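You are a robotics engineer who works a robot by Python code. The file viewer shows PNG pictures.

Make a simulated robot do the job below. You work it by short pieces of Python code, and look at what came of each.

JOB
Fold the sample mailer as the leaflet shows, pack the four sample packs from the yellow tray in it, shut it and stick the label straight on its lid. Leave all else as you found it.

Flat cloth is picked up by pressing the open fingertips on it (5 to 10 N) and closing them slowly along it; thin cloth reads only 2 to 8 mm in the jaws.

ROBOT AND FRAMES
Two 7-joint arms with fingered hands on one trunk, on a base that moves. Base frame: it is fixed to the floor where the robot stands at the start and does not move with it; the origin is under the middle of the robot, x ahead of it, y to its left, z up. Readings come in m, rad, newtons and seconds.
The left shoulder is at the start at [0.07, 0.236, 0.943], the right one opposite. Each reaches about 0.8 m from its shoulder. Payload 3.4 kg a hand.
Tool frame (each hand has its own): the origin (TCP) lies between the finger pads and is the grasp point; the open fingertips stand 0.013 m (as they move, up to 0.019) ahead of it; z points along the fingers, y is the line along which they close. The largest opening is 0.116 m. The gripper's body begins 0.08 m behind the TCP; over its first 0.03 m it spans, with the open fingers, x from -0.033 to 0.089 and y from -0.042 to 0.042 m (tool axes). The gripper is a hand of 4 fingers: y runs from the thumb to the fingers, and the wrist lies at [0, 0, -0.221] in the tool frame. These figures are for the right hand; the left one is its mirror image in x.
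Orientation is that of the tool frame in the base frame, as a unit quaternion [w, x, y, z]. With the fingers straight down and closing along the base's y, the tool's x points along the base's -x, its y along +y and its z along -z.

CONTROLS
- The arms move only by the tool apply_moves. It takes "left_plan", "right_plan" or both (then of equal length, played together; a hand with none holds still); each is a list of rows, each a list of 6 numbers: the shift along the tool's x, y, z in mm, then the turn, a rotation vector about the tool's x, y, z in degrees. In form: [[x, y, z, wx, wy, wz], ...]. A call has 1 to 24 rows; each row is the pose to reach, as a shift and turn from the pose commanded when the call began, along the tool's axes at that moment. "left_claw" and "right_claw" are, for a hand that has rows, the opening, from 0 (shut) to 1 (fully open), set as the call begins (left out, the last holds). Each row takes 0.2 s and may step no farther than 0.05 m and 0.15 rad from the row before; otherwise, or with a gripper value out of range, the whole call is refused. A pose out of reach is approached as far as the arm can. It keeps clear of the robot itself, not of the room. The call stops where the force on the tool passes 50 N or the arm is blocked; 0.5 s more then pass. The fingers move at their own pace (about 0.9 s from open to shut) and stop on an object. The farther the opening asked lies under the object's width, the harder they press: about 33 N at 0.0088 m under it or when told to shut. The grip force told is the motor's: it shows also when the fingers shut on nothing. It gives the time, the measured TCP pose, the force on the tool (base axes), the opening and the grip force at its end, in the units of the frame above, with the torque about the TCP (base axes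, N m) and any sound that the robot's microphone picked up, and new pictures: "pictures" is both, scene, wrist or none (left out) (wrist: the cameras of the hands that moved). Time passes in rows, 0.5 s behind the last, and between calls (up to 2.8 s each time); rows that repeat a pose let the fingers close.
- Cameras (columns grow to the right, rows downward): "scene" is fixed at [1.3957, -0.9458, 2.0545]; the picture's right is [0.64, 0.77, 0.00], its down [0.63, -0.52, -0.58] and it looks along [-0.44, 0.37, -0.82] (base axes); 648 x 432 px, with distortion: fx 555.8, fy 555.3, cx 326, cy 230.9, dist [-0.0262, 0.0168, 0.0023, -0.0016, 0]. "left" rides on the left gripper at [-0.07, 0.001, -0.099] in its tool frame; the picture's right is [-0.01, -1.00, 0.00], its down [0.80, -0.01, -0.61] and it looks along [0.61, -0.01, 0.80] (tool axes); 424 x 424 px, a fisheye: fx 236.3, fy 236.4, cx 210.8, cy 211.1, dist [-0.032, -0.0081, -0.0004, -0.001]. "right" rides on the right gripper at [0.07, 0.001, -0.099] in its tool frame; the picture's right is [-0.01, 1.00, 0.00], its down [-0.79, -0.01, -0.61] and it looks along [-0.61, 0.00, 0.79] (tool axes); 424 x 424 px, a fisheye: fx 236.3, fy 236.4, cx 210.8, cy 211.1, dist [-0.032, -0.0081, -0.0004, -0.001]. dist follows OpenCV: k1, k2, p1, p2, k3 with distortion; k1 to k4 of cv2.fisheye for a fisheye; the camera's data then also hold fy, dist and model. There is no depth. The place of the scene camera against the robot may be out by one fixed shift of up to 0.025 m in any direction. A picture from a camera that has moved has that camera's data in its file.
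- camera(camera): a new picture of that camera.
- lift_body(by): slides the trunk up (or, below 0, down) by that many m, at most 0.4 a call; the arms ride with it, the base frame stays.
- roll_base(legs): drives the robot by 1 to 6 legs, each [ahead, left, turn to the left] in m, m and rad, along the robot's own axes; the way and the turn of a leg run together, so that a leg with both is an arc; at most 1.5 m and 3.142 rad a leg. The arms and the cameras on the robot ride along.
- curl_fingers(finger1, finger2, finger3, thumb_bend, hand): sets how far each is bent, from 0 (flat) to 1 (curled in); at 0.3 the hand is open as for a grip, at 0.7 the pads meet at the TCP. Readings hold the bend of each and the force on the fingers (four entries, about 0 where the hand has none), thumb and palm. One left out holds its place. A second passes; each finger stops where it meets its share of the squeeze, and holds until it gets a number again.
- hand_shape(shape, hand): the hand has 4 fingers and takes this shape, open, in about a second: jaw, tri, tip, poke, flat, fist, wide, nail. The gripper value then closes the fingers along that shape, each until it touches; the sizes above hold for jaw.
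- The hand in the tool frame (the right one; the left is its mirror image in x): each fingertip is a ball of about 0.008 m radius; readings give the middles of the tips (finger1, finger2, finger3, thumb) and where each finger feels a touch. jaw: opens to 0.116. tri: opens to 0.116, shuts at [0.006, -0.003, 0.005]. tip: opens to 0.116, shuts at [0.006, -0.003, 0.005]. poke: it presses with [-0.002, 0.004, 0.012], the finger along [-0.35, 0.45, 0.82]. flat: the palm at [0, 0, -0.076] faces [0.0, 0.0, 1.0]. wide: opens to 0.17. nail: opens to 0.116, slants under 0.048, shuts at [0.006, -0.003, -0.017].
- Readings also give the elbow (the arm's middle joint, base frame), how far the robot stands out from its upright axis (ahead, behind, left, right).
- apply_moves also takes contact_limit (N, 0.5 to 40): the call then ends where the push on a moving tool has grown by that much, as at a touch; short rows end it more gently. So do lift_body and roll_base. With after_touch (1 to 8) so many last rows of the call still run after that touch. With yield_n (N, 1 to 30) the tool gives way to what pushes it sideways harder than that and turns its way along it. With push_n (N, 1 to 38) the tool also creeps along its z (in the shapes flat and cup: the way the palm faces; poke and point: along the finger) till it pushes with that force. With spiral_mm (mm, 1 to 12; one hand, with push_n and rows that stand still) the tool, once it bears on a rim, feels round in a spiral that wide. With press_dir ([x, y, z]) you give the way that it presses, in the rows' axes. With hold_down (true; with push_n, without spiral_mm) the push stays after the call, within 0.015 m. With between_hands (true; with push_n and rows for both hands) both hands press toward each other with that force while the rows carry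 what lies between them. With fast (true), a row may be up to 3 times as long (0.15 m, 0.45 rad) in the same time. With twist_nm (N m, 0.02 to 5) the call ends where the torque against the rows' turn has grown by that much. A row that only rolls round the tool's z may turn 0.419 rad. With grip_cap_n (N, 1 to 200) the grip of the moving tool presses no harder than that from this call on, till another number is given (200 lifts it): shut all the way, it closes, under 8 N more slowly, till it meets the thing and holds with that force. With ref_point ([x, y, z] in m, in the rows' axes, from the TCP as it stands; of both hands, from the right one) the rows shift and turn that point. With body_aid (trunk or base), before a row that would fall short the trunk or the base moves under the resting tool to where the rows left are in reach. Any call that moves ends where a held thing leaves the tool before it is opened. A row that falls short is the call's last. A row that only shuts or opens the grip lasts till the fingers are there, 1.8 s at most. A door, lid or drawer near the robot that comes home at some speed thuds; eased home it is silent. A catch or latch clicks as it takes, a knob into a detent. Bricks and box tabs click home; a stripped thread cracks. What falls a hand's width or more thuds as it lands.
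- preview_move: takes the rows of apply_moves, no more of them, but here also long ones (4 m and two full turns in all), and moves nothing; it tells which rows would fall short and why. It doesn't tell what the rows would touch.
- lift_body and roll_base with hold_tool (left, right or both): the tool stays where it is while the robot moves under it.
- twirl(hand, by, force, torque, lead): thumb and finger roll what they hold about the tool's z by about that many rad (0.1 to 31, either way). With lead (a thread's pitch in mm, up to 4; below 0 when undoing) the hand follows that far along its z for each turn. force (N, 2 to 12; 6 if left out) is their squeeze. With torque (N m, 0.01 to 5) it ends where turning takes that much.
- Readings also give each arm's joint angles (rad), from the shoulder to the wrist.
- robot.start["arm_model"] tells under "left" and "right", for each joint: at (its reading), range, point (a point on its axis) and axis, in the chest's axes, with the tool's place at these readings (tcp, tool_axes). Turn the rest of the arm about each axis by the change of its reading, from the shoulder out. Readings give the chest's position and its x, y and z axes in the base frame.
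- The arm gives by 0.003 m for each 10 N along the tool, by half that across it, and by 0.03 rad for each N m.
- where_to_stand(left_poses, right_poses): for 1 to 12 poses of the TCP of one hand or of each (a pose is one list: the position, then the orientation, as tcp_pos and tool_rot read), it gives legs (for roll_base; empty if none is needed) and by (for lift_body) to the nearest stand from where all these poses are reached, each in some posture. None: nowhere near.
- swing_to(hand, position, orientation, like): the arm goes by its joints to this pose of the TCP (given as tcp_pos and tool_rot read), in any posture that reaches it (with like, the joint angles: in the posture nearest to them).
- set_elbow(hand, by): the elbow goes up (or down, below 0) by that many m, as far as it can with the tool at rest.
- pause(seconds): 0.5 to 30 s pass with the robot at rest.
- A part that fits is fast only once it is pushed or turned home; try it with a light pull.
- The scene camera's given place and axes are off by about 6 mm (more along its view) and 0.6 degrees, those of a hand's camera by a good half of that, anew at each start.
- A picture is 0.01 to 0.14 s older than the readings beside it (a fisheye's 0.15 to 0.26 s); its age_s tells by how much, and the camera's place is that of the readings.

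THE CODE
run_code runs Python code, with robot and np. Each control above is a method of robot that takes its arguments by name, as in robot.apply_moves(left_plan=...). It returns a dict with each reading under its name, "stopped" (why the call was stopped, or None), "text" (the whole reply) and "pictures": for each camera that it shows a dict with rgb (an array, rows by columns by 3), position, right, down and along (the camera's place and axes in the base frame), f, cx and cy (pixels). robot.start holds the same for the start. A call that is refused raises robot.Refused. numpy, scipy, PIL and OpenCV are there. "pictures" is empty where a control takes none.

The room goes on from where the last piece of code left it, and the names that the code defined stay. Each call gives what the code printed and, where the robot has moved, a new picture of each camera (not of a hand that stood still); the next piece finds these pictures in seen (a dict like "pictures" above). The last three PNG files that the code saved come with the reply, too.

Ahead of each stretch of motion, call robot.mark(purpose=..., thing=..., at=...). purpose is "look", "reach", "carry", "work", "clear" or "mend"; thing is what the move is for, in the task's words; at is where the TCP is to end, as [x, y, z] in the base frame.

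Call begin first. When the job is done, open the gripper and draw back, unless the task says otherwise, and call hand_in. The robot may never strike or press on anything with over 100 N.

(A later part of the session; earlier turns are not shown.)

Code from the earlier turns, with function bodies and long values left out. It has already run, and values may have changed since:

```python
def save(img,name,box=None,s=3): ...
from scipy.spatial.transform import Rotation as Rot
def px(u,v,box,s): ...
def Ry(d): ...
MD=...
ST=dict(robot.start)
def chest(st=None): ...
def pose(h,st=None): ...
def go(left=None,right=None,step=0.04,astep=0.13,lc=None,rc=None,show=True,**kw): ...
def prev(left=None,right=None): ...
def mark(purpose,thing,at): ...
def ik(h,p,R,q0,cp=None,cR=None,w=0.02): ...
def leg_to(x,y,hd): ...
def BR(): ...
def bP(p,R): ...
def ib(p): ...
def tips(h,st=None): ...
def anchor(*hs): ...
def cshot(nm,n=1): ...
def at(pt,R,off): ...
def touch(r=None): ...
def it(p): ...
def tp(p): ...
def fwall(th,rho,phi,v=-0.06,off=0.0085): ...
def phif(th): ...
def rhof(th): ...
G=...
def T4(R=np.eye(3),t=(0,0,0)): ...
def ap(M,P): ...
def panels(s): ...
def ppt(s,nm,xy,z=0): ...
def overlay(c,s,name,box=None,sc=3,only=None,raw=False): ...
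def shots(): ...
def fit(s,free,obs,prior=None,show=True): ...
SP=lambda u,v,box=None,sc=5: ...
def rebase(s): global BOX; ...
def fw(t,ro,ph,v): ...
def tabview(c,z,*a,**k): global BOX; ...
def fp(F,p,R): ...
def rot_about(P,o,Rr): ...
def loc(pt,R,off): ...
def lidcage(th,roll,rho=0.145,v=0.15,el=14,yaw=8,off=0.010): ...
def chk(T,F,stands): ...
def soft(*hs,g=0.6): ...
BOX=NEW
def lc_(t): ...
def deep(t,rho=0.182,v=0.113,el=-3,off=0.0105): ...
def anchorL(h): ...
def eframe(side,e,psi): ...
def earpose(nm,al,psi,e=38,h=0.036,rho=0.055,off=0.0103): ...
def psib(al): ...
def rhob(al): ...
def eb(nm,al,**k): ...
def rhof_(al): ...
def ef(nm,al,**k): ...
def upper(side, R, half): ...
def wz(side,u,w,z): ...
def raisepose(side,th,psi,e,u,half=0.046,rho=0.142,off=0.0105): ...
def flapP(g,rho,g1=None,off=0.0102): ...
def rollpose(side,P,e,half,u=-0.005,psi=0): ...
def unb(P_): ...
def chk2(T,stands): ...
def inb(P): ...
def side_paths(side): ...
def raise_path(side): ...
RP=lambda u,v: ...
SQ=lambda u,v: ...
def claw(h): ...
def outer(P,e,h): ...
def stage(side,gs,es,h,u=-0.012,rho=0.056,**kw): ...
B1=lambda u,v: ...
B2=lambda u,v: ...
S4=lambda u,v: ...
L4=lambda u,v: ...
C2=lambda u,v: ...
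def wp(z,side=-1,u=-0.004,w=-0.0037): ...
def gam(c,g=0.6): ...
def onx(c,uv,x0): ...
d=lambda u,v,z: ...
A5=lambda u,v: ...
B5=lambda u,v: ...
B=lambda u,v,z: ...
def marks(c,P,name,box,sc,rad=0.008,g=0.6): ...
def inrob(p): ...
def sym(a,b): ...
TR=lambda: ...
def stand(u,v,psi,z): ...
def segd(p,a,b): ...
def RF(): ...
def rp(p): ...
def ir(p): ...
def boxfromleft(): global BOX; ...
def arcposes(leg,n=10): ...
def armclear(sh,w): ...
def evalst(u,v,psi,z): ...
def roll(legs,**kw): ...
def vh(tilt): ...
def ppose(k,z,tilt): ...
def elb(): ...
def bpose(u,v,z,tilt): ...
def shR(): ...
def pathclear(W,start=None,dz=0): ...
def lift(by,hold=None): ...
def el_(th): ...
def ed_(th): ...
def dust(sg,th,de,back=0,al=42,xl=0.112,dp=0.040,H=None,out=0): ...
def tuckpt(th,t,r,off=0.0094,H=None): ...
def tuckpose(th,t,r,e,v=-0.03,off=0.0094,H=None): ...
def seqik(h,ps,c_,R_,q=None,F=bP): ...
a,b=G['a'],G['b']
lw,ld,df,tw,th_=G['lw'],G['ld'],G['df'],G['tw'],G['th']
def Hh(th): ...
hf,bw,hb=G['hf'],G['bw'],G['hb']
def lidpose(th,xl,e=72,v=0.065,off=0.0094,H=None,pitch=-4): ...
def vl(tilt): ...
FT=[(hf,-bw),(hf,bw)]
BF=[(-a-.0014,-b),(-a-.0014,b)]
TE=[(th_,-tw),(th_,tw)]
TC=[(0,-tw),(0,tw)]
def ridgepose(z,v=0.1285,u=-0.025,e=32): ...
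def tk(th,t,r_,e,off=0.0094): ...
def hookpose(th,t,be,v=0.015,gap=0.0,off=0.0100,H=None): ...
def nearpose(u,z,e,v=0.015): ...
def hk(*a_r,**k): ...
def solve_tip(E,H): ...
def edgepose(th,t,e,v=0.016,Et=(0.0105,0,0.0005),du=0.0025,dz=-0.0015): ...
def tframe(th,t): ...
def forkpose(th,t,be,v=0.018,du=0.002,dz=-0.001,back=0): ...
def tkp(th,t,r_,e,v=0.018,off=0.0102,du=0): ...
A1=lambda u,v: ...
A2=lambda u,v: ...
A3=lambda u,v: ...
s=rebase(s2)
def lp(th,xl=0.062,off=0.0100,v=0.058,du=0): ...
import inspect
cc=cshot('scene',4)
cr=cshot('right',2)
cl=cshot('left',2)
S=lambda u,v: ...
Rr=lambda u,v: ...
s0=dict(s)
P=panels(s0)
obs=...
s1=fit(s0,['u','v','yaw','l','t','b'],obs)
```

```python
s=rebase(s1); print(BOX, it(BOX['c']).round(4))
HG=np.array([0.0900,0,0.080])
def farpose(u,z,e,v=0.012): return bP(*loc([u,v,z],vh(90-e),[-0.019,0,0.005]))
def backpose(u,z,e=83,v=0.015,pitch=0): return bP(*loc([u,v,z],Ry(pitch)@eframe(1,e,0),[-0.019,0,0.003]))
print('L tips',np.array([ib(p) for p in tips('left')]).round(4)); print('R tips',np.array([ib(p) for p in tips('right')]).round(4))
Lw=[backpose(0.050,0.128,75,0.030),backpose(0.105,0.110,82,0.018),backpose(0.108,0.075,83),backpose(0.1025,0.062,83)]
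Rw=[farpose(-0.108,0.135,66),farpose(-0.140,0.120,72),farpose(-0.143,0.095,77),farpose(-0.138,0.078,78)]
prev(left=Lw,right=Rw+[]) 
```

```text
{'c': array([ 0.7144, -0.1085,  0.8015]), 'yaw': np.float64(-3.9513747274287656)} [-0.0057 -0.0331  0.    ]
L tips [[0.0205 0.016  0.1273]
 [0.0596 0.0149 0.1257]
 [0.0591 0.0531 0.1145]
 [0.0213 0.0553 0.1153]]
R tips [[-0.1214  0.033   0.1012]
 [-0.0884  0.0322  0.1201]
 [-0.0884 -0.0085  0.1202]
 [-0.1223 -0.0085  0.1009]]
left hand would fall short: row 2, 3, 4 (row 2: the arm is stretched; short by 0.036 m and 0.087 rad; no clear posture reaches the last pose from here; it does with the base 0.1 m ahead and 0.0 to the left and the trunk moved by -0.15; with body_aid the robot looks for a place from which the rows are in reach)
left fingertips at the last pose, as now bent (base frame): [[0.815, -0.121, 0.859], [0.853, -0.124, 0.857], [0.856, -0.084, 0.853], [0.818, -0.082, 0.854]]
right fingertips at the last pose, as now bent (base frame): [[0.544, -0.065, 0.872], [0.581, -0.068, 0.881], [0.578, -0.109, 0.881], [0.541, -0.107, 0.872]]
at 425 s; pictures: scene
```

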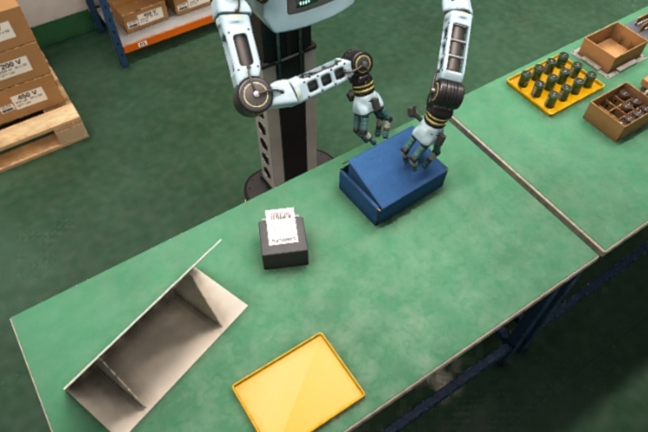

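```python
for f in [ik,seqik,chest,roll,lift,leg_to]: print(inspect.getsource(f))
print(ST['stands out'] if 'stands out' in ST else [k for k in ST.keys()])
print(ST['text'])
def q7(P):
    p,R=P; q=Rot.from_matrix(R).as_quat() if 'Rot' in globals() else None
    return [float(x) for x in p]+[float(q[3]),float(q[0]),float(q[1]),float(q[2])]
```

```text
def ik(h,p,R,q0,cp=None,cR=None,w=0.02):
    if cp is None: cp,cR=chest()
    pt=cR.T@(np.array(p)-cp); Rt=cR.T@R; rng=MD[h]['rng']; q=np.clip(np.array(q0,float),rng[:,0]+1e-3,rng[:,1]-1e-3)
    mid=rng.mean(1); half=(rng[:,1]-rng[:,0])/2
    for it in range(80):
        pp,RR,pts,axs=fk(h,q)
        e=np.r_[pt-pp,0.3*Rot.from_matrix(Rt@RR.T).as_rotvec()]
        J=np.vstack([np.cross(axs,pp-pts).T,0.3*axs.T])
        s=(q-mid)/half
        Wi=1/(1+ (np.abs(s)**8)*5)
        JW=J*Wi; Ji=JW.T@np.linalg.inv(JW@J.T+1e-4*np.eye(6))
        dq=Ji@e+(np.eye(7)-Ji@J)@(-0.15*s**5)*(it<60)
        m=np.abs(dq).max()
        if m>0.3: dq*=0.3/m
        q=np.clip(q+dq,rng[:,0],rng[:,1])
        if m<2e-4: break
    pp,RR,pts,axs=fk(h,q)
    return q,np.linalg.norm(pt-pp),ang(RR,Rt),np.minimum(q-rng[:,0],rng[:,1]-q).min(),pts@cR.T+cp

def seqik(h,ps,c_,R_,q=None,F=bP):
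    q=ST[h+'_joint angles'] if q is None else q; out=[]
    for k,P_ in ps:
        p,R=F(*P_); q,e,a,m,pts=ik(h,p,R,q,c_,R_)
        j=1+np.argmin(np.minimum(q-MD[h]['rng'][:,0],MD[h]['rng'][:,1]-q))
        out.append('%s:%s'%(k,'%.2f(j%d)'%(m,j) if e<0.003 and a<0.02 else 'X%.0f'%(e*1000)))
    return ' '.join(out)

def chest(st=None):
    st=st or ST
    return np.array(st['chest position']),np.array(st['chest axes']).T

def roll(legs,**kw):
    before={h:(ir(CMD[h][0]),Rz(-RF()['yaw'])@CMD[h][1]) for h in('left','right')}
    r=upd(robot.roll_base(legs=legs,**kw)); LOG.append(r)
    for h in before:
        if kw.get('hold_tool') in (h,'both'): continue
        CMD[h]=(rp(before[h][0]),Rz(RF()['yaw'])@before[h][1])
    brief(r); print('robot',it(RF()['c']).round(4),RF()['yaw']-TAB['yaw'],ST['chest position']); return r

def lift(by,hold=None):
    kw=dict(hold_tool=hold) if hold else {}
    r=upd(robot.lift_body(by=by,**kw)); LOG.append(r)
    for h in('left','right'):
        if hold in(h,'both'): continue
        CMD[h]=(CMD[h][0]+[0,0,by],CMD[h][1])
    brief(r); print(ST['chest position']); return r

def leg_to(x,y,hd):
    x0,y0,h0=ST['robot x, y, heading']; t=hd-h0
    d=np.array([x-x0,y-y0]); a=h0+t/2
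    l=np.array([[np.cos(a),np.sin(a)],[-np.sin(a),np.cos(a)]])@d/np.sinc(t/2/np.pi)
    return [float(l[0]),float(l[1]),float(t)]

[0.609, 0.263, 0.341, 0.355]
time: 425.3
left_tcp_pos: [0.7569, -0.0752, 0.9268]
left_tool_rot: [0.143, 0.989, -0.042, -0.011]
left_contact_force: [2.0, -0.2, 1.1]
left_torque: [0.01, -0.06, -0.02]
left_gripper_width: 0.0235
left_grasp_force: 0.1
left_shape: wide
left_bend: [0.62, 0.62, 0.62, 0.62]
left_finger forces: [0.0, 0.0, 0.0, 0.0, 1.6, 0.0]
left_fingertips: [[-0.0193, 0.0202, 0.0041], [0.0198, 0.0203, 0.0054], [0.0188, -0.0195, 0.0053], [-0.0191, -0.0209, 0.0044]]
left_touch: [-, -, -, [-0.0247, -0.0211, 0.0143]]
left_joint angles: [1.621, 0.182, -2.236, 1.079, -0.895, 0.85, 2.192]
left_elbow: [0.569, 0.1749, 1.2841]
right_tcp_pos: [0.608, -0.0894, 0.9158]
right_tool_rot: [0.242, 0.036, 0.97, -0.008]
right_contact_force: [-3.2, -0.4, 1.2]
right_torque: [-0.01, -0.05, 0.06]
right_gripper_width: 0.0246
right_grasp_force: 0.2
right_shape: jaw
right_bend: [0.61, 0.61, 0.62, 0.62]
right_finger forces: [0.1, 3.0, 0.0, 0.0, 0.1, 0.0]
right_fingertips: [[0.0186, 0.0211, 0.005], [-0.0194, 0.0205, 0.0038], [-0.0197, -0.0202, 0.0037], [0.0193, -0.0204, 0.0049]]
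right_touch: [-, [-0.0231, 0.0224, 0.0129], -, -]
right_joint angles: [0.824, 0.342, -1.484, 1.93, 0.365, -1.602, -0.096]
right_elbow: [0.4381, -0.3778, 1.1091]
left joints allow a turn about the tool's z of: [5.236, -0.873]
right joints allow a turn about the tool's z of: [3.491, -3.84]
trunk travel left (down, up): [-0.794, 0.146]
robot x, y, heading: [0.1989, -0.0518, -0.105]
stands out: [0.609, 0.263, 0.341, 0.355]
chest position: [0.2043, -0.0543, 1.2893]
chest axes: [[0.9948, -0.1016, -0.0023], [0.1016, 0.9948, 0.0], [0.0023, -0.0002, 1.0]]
at 425 s; pictures: none, as the robot has not moved
```

```python
c0,R0=chest(); fw=R0[:,0]*[1,1,0]
ID=lambda p,R:(p,R)
Rp=[('pre',farpose(-0.140,0.080,78,0.04)),('up',farpose(-0.108,0.12,78,0.04)),('over',farpose(-0.10,0.175,80,0.04)),('fold',farpose(-0.075,0.125,90,0.04)),('down',farpose(-0.082,0.096,90,0.04)),('lid',farpose(-0.02,0.09,90,0.02))]
for dx,dz in [(0,0),(0,-0.05),(0,-0.1),(0.03,0),(0.03,-0.05),(0.05,0),(0.05,-0.05),(0.07,0)]:
    c=c0+fw*dx+[0,0,dz]
    Lp=[('e%d v%.2f p%d'%(e,v,p),backpose(0.1025,0.064,e,v,p)) for e,v,p in [(83,0.04,0),(75,0.04,0),(75,0.04,-5),(75,0.06,-8)]]
    print(dx,dz,'L',seqik('left',Lp,c,R0,F=ID)); print('      R',seqik('right',Rp,c,R0,F=ID))
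print(MD['left']['rng'],MD['right']['rng'])
```

```text
0 0 L e83 v0.04 p0:X38 e75 v0.04 p0:X33 e75 v0.04 p-5:X19 e75 v0.06 p-8:0.16(j4)
      R pre:0.55(j6) up:0.58(j6) over:0.60(j6) fold:0.56(j2) down:0.56(j2) lid:0.52(j2)
0 -0.05 L e83 v0.04 p0:X26 e75 v0.04 p0:X20 e75 v0.04 p-5:0.16(j4) e75 v0.06 p-8:0.51(j2)
      R pre:0.56(j6) up:0.59(j6) over:0.60(j6) fold:0.58(j2) down:0.58(j2) lid:0.55(j2)
0 -0.1 L e83 v0.04 p0:X15 e75 v0.04 p0:X8 e75 v0.04 p-5:0.44(j2) e75 v0.06 p-8:0.60(j2)
      R pre:0.55(j4) up:0.60(j6) over:0.59(j6) fold:0.57(j6) down:0.58(j6) lid:0.57(j6)
0.03 0 L e83 v0.04 p0:X13 e75 v0.04 p0:X7 e75 v0.04 p-5:0.44(j2) e75 v0.06 p-8:0.60(j2)
      R pre:0.52(j6) up:0.57(j6) over:0.59(j6) fold:0.59(j2) down:0.59(j2) lid:0.57(j2)
0.03 -0.05 L e83 v0.04 p0:0.17(j4) e75 v0.04 p0:0.43(j2) e75 v0.04 p-5:0.56(j2) e75 v0.06 p-8:0.68(j2)
      R pre:0.54(j4) up:0.57(j4) over:0.57(j4) fold:0.60(j6) down:0.60(j2) lid:0.60(j6)
0.05 0 L e83 v0.04 p0:0.31(j2) e75 v0.04 p0:0.45(j2) e75 v0.04 p-5:0.58(j2) e75 v0.06 p-8:0.69(j2)
      R pre:0.51(j6) up:0.55(j6) over:0.55(j4) fold:0.60(j2) down:0.60(j2) lid:0.60(j2)
0.05 -0.05 L e83 v0.04 p0:0.47(j2) e75 v0.04 p0:0.57(j2) e75 v0.04 p-5:0.66(j2) e75 v0.06 p-8:0.68(j7)
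      R pre:0.49(j4) up:0.51(j4) over:0.51(j4) fold:0.60(j6) down:0.60(j6) lid:0.60(j6)
0.07 0 L e83 v0.04 p0:0.48(j2) e75 v0.04 p0:0.58(j2) e75 v0.04 p-5:0.66(j2) e75 v0.06 p-8:0.67(j7)
      R pre:0.49(j6) up:0.54(j4) over:0.50(j4) fold:0.60(j6) down:0.60(j6) lid:0.62(j6)
[[-1.1519  2.9671]
 [-0.4014  2.5656]
 [-2.5656  2.5656]
 [ 0.0349  2.5133]
 [-2.8623  2.8623]
 [-2.0071  2.0071]
 [-3.002   3.002 ]] [[-1.1519  2.9671]
 [-0.4014  2.5656]
 [-2.5656  2.5656]
 [ 0.0349  2.5133]
 [-2.8623  2.8623]
 [-2.0071  2.0071]
 [-3.002   3.002 ]]
at 425 s; pictures: none, as the robot has not moved
```

```python
Lb=backpose(0.1025,0.064,80,0.035)
mark('mend','mailer (left fingers behind its back wall as a stop)',Lb[0])
r=roll([[0.055,0,0]],hold_tool='right')
print('L tips',np.array([ib(p) for p in tips('left')]).round(4)); print('R tips',np.array([ib(p) for p in tips('right')]).round(4))
Lw=[backpose(0.098,0.120,76,0.036),backpose(0.110,0.098,80,0.035),backpose(0.110,0.072,80,0.035),backpose(0.106,0.064,80,0.035)]
Rw=[farpose(-0.108,0.135,66,0.015),farpose(-0.141,0.122,72,0.025),farpose(-0.146,0.098,77,0.033),farpose(-0.143,0.080,78,0.035)]
prev(left=Lw,right=Rw)
```

```text
t=427.1 stopped=None
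  left [ 0.8107 -0.0804  0.9251] z [-0.034 -0.284 -0.958] x [ 0.996 -0.084 -0.01 ] F [0.2, 0.4, 0.0] w 0.0234 g 0.1 ff [0.0, 0.0, 0.1, 0.1, 0.0, 0.1] err [-6.  -5.  -5.9]
  right [ 0.6076 -0.0896  0.9154] z [ 0.466 -0.039 -0.884] x [-0.881  0.073 -0.468] F [0.0, -0.6, 0.6] w 0.0244 g 0.1 ff [0.1, 0.1, 0.6, 0.1, 0.0, 0.0] err [ 2.1 -1.6 -0.8]
robot [-0.4657 -0.0268  0.    ] -0.09687373082131501 [0.2584, -0.058, 1.2897]
L tips [[0.0746 0.0145 0.1256]
 [0.1137 0.0134 0.124 ]
 [0.1131 0.0516 0.1128]
 [0.0753 0.0538 0.1136]]
R tips [[-0.1216  0.0328  0.1008]
 [-0.0886  0.0318  0.1196]
 [-0.0889 -0.0089  0.1199]
 [-0.1228 -0.0087  0.1005]]
every row is in reach
left fingertips at the last pose, as now bent (base frame): [[0.815, -0.105, 0.862], [0.853, -0.108, 0.861], [0.856, -0.068, 0.855], [0.818, -0.065, 0.855]]
right fingertips at the last pose, as now bent (base frame): [[0.541, -0.041, 0.874], [0.578, -0.044, 0.883], [0.575, -0.085, 0.883], [0.538, -0.083, 0.874]]
at 427 s; pictures: scene, left
```

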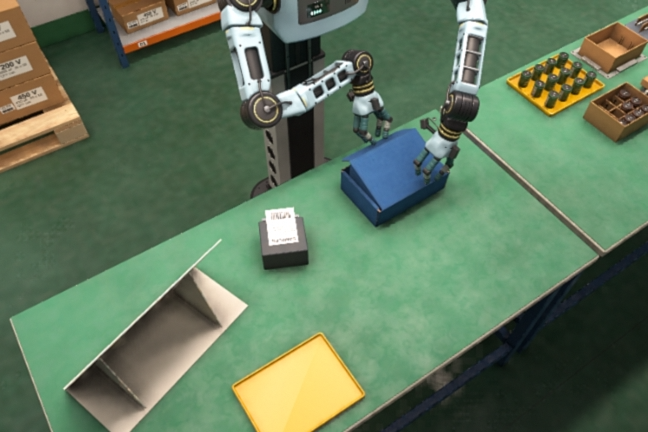

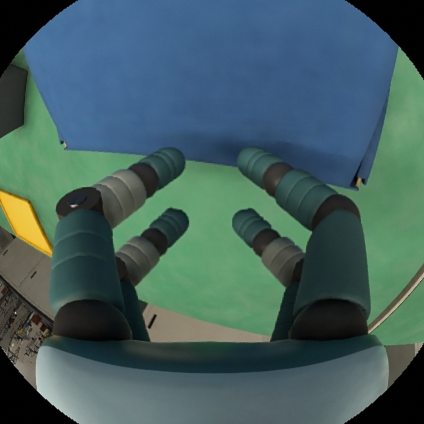

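```python
cc=cshot('scene',4); cr=cshot('right',2); cl=cshot('left',2)
overlay(cc,s,'s.png',(325,100,450,225),8)
overlay(cr,s,'r.png',None,2.6)
overlay(cl,s,'l.png',None,2.6)
```

```text
at 427 s; pictures: s.png, r.png, l.png
```

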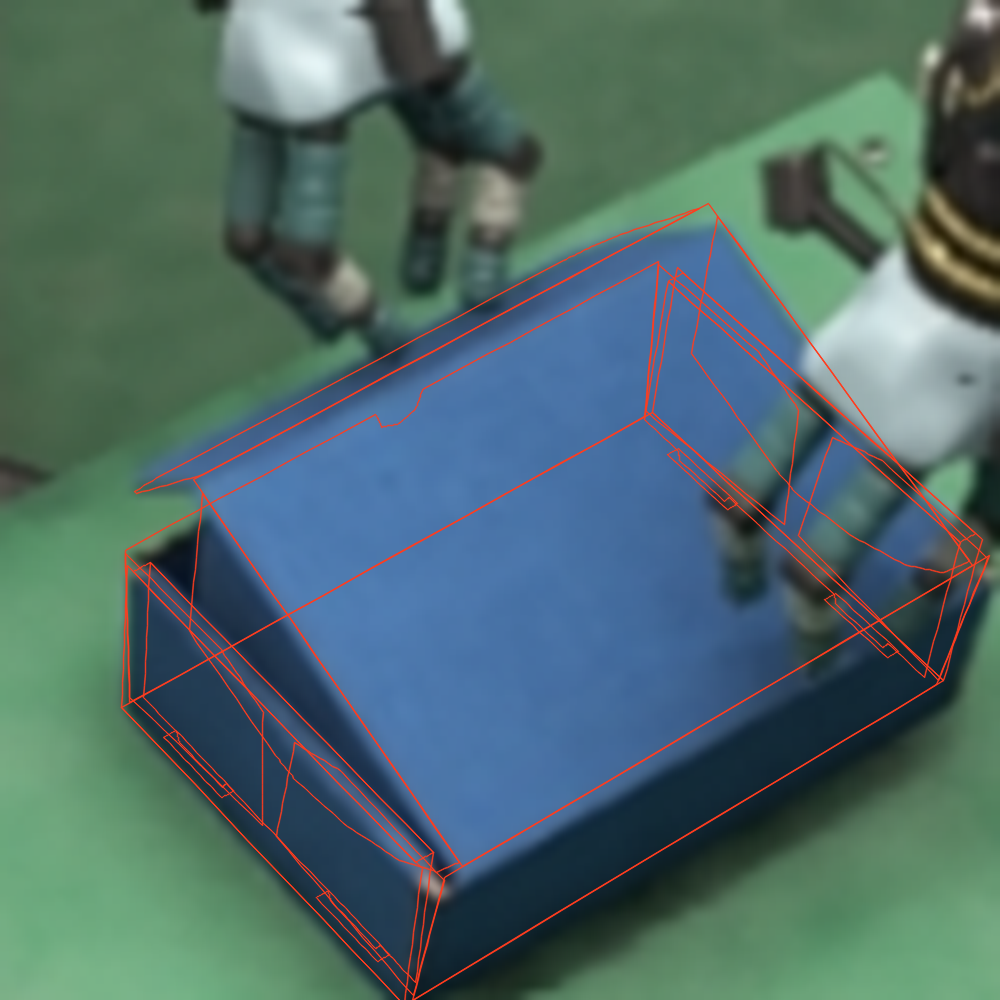

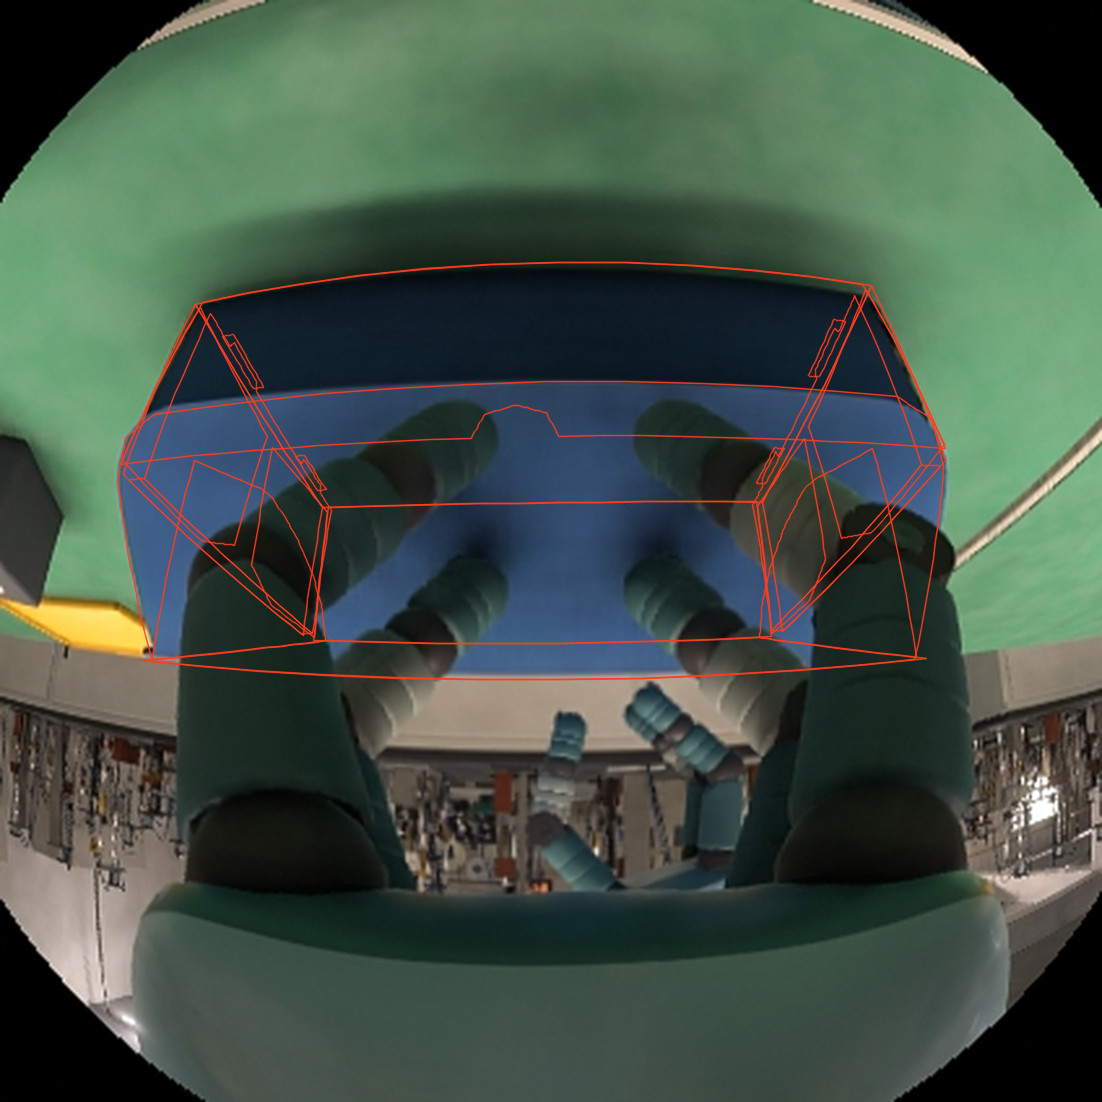

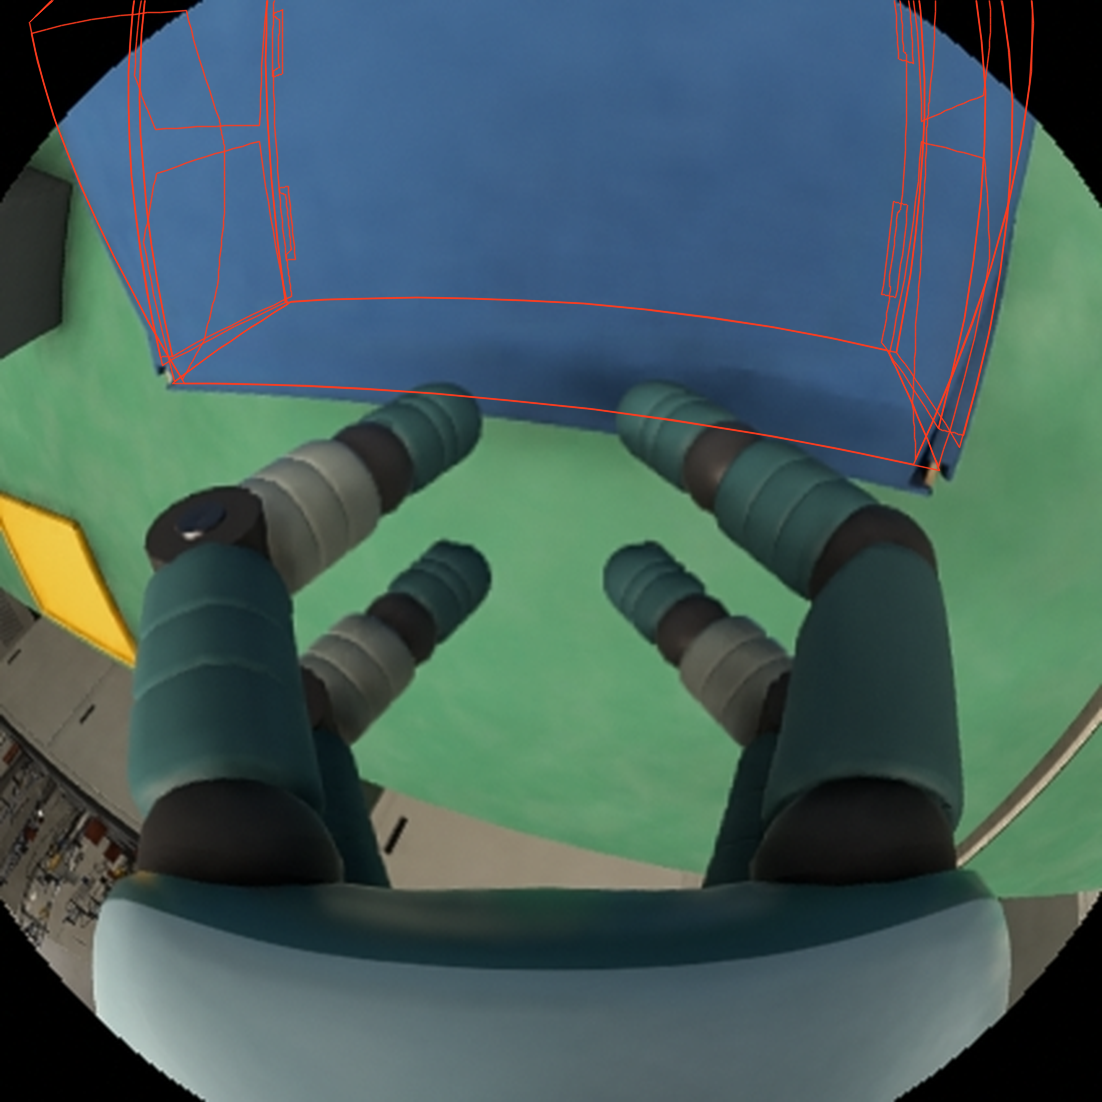

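```python
HB=[(hb,-bw),(hb,bw)]
obs=[(cc,'base',(-a,-b),S(120,712)),(cc,'base',(a,b),S(950,700)),(cc,'l',(ld,-lw),S(203,503)),(cc,'l',(ld,lw),S(722,228)),(cc,'l',(0,-lw),S(455,885)),
 (cr,'base',(-0.0848,-b),Rr(200,305)),(cr,'base',(-0.0848,b),Rr(866,296)),(cr,'base',BF,Rr(560,268)),
 (cr,'t',TE,Rr(560,380)),(cr,'t',TE,Rr(300,390)),(cr,'t',TE,Rr(800,389)),(cr,'t',TC,Rr(560,674)),(cr,'t',TC,Rr(160,655)),
 (cl,'b',(hb,-bw),Rr(168,388)),(cl,'b',(hb,bw),Rr(930,493)),(cl,'b',HB,Rr(550,423))]
s1=fit(s,['u','v','yaw','l','t','b'],obs); print(180-s1['b']-s1['l'])
overlay(cc,s1,'s.png',(325,100,450,225),8)
overlay(cl,s1,'l.png',None,2.6)
s=rebase(s1)
P=panels(s); print('tuck edge',ib(ap(P['t'][0],[th_,0,0])).round(4),'crease',ib(ap(P['t'][0],[0,0,0])).round(4),'hinge',ib(ap(P['l'][0],[0,0,0])).round(4))
print('L tips',np.array([ib(p) for p in tips('left')]).round(4)); print('R tips',np.array([ib(p) for p in tips('right')]).round(4))
```

```text
{'u': 0.0048, 'v': -0.0004, 'yaw': -1.0268, 'l': 77.0475, 't': 67.5305, 'b': 84.6215}
res [ 1.  -0.3  0.3 -0.7 -0.8 -1.9 -0.4 -1.3  1.  -1.4 -0.6 -0.   0.9  0.1 -0.6 -0.3 -0.7 -0.4  1.6  0.8  0.8  0.3 -1.9 -0.5  0.5]
18.330967371915335
tuck edge [-0.112   0.      0.0765] crease [-0.0647  0.      0.1314] hinge [0.0908 0.     0.0799]
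L tips [[0.0695 0.0161 0.1256]
 [0.1086 0.0157 0.124 ]
 [0.1074 0.0539 0.1128]
 [0.0695 0.0554 0.1136]]
R tips [[-0.127   0.0309  0.1008]
 [-0.0939  0.0305  0.1196]
 [-0.0935 -0.0102  0.1199]
 [-0.1274 -0.0106  0.1005]]
at 427 s; pictures: s.png, l.png
```

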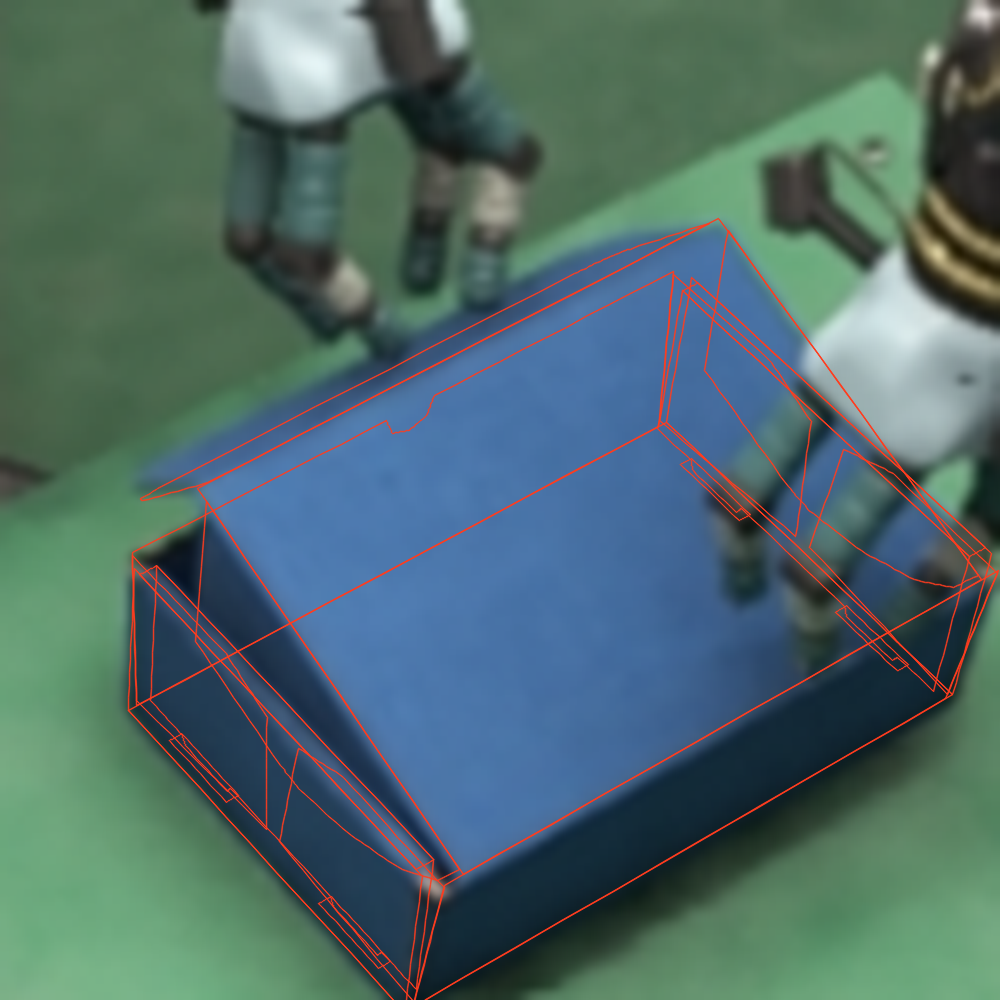

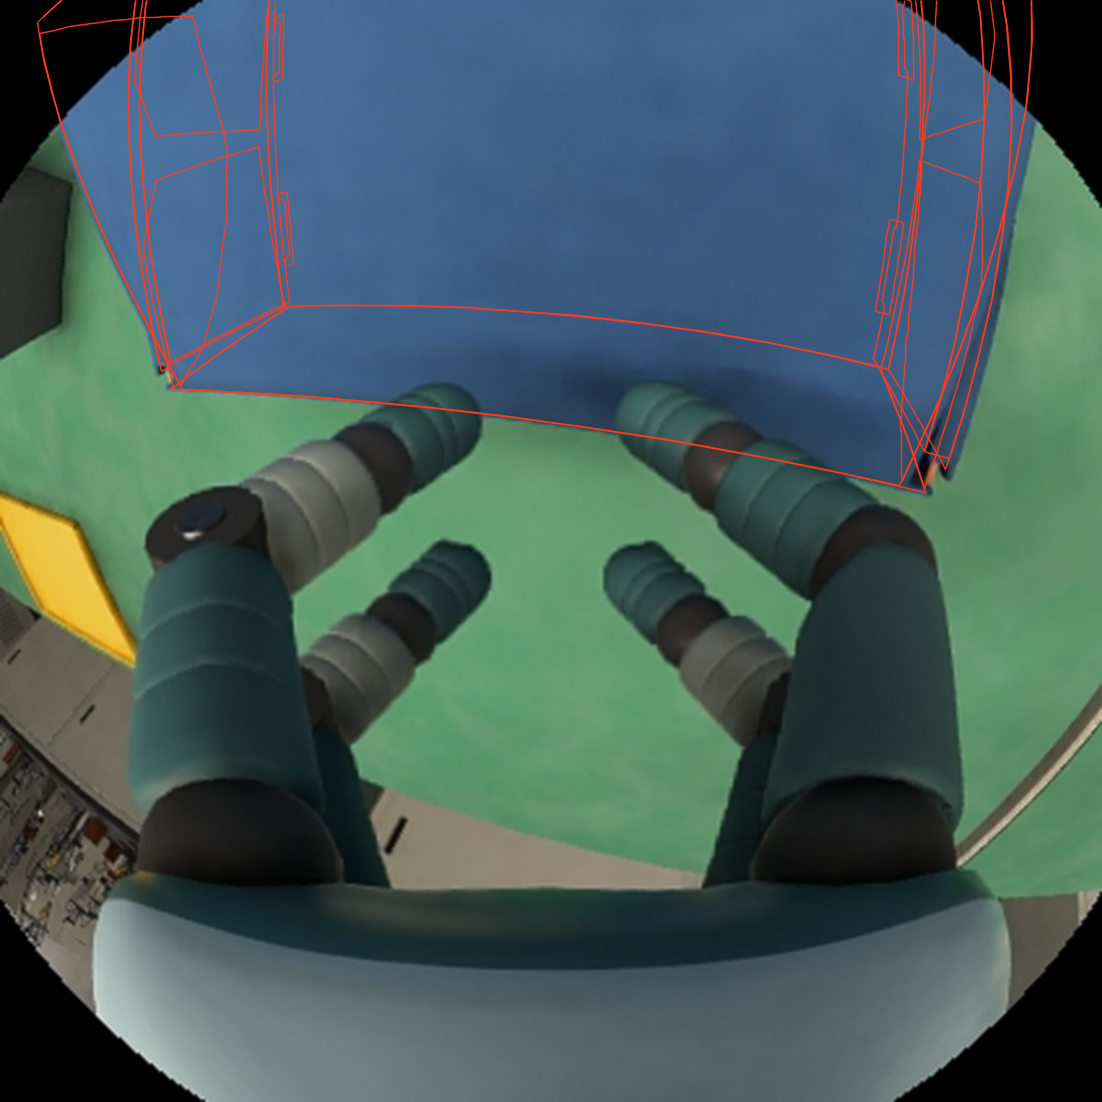

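```python
anchor('left','right'); HG=np.array([0.0905,0,0.080])
Lw=[backpose(0.096,0.119,76,0.036),backpose(0.110,0.098,80,0.035),backpose(0.110,0.072,80,0.035),backpose(0.104,0.060,80,0.035)]
Rw=[farpose(-0.114,0.128,66,0.016),farpose(-0.140,0.112,72,0.025),farpose(-0.146,0.092,77,0.033),farpose(-0.141,0.075,78,0.035)]
mark('mend','mailer (stop behind it, fingers at the tuck edge)',Rw[-1][0])
r=go(left=Lw,right=Rw,step=0.016,lc=0.53)
print('L tips',np.array([ib(p) for p in tips('left')]).round(4)); print('R tips',np.array([ib(p) for p in tips('right')]).round(4))
cc=cshot('scene',4); cr=cshot('right',2); cl=cshot('left',2)
s['t']=57
overlay(cc,s,'s.png',(315,95,460,240),7)
overlay(cr,s,'r.png',None,2.6)
overlay(cl,s,'l.png',None,2.6)
```

```text
t=430.1 stopped=None
  left [ 0.8476 -0.0839  0.8641] z [-0.014 -0.173 -0.985] x [ 0.996 -0.088  0.002] F [0.4, -0.7, 0.2] w 0.0894 g 0.0 ff [0.0, 0.0, 0.1, 0.0, 0.0, 0.0] err [ 2.9  0.6 -0.4]
  right [ 0.5621 -0.0582  0.8795] z [ 0.208 -0.019 -0.978] x [-0.974  0.086 -0.209] F [-0.1, 0.8, 0.6] w 0.0244 g 0.0 ff [0.0, 0.0, 0.0, 0.1, 0.1, 0.0] err [-0.   2.2  2.1]
  > left joints allow a turn about the tool's z of: [4.887, -1.047]
  > right joints allow a turn about the tool's z of: [3.142, -3.665]
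L tips [[ 0.1073 -0.0173  0.067 ]
 [ 0.1451 -0.0166  0.0671]
 [ 0.1443  0.088   0.0487]
 [ 0.107   0.0883  0.0488]]
R tips [[-0.1779  0.0583  0.0692]
 [-0.141   0.0577  0.0783]
 [-0.1408  0.017   0.0785]
 [-0.1787  0.0168  0.0692]]
at 430 s; pictures: scene, right, left, s.png, r.png, l.png
```

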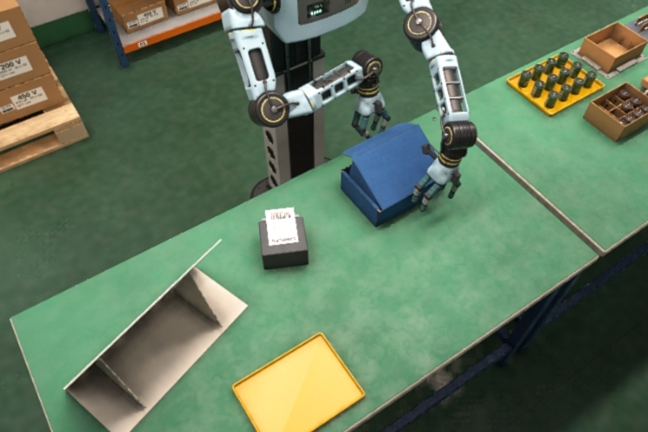

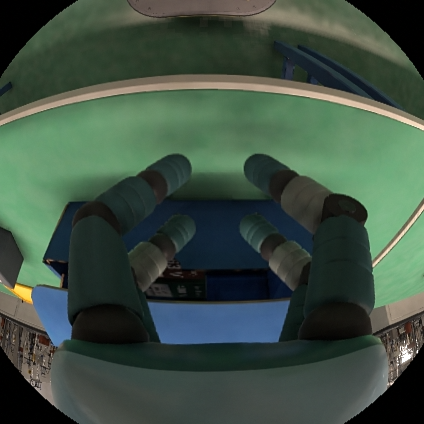

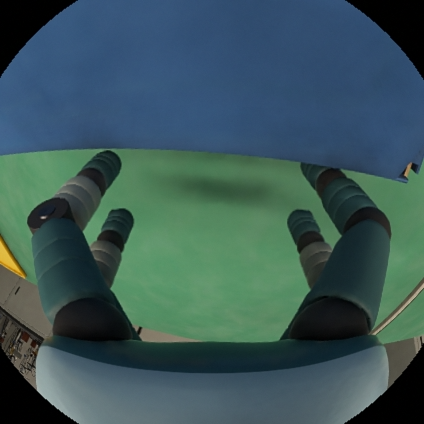

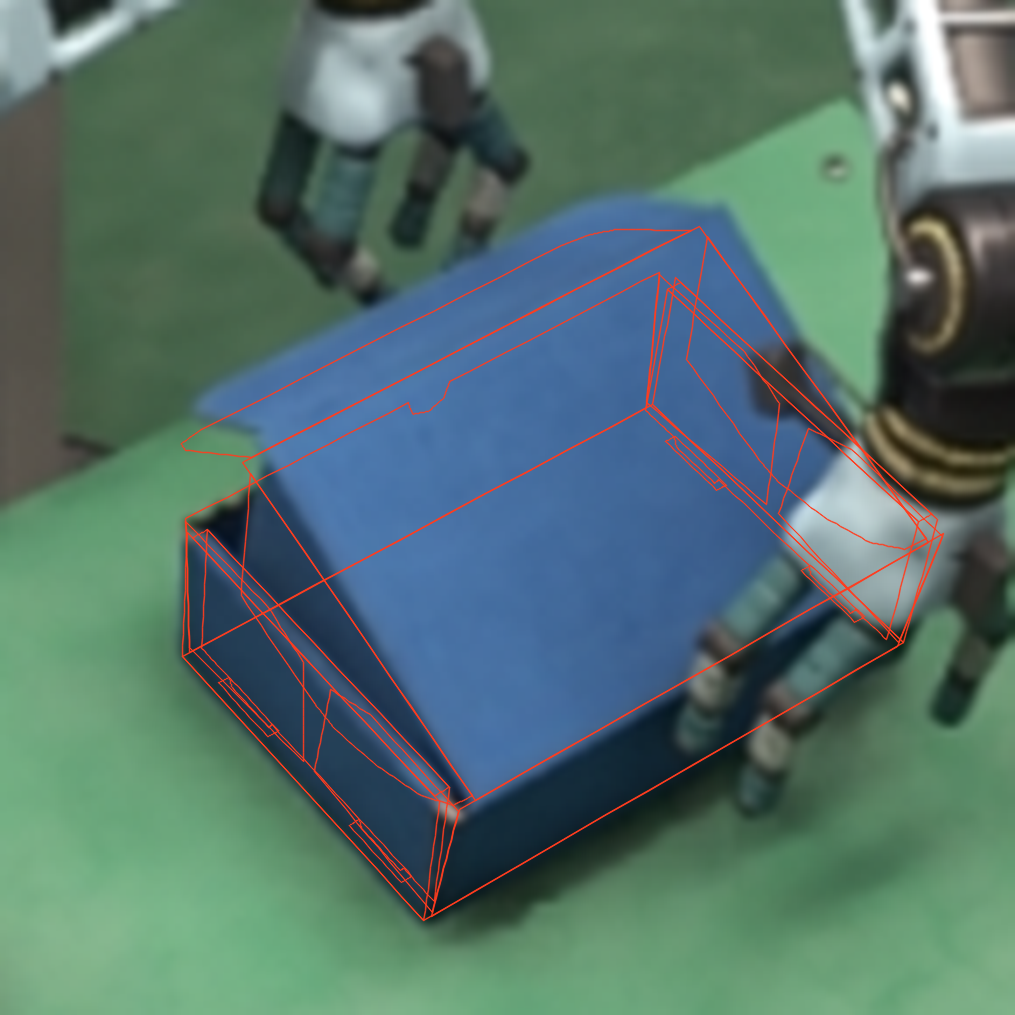

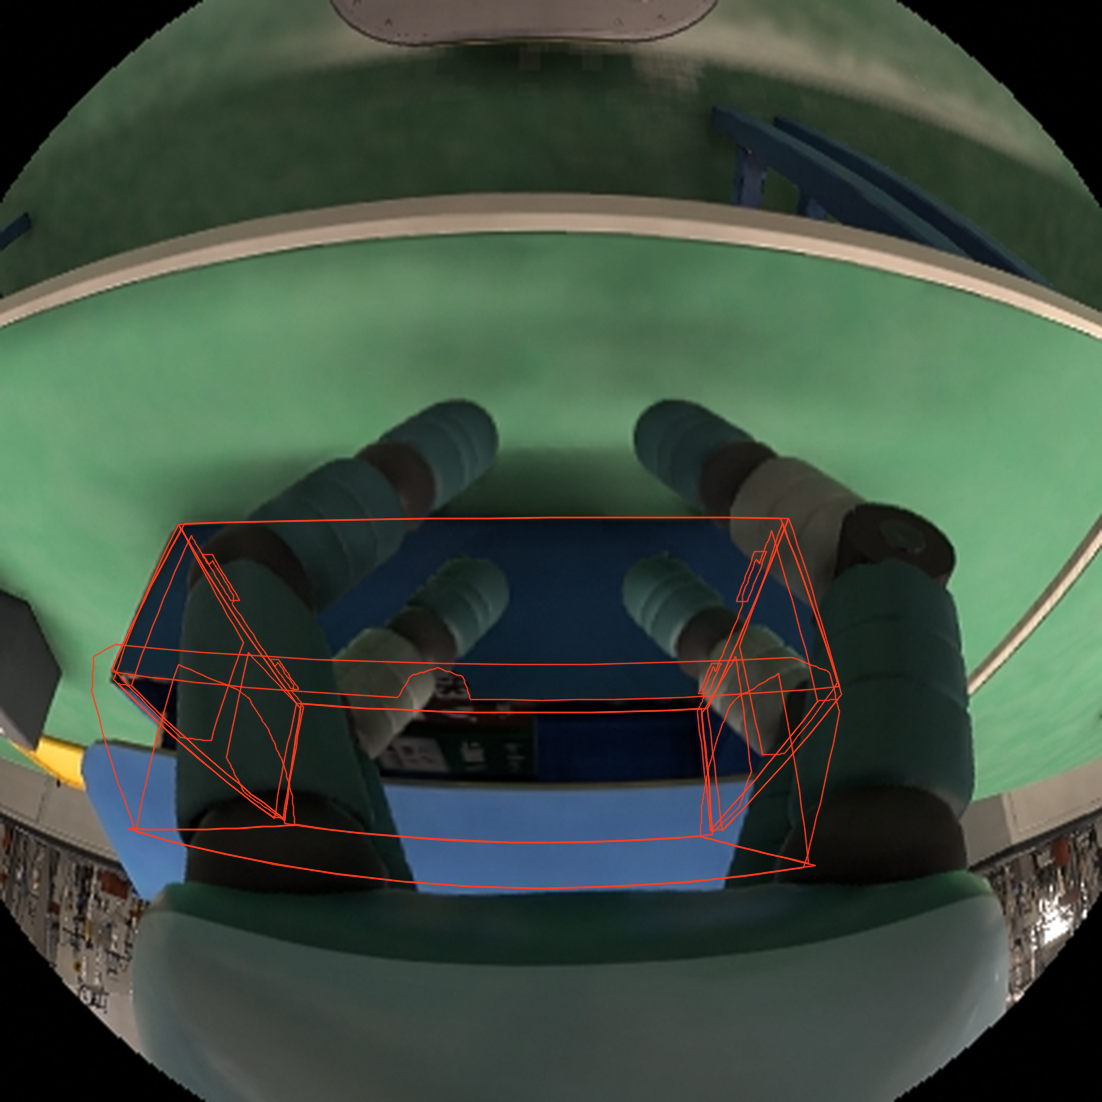

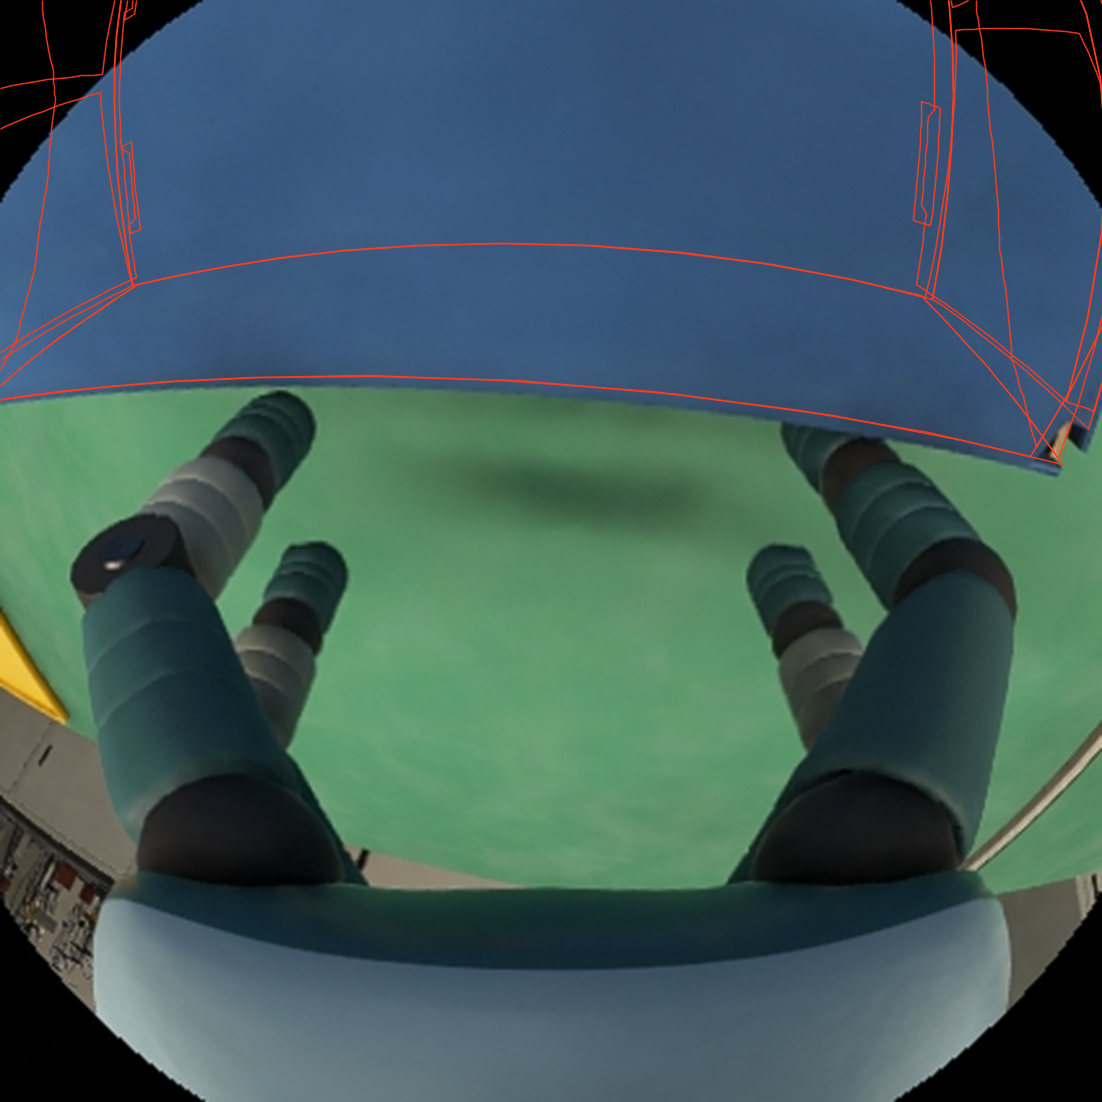

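```python
S7=lambda u,v: px(u,v,(315,95),7)
obs=[(cc,'l',(ld,-lw),S7(260,431)),(cc,'l',(ld,lw),S7(725,207)),(cc,'t',TE,S7(400,293)),(cc,'t',TE,S7(540,222)),(cr,'t',TE,Rr(560,783)),(cr,'t',TE,Rr(400,779)),(cr,'t',TE,Rr(720,780)),(cr,'f',FT,Rr(560,700))]
s1=fit(s,['l','t','f'],obs); print(180-s1['b']-s1['l'])
P=panels(s1); print('tuck edge',ib(ap(P['t'][0],[th_,0,0])).round(4),'crease',ib(ap(P['t'][0],[0,0,0])).round(4),'hinge',ib(ap(P['l'][0],[0,0,0])).round(4),'ftop',ib(ap(P['f'][0],[hf,0,0])).round(4))
s=s1
overlay(cc,s,'s.png',(315,95,460,240),7)
save(gam(cr['rgb']) if True else cr['rgb'],'r.png',(20,180,340,350),3.4)
```

```text
{'l': 68.222, 't': 60.4122, 'f': 85.653}
res [-0.1  0.7 -0.5 -1.3 -0.  -0.  -0.5 -0.3  1.  -0. ]
27.15654282276232
tuck edge [-0.1155  0.      0.1149] crease [-0.0549  0.      0.1546] hinge [0.0908 0.     0.0799] ftop [-0.0894 -0.      0.0798]
Traceback (most recent call last):
  File "code222", line 7, in <module>
    save(gam(cr['rgb']) if True else cr['rgb'],'r.png',(20,180,340,350),3.4)
         ~~~^^^^^^^^^^^
  File "code102", line 2, in gam
    c5=dict(c); c5['rgb']=np.clip(255*(c['rgb']/255.)**g,0,255).astype(np.uint8); return c5
ValueError: dictionary update sequence element #0 has length 424; 2 is required
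at 430 s; pictures: s.png
```

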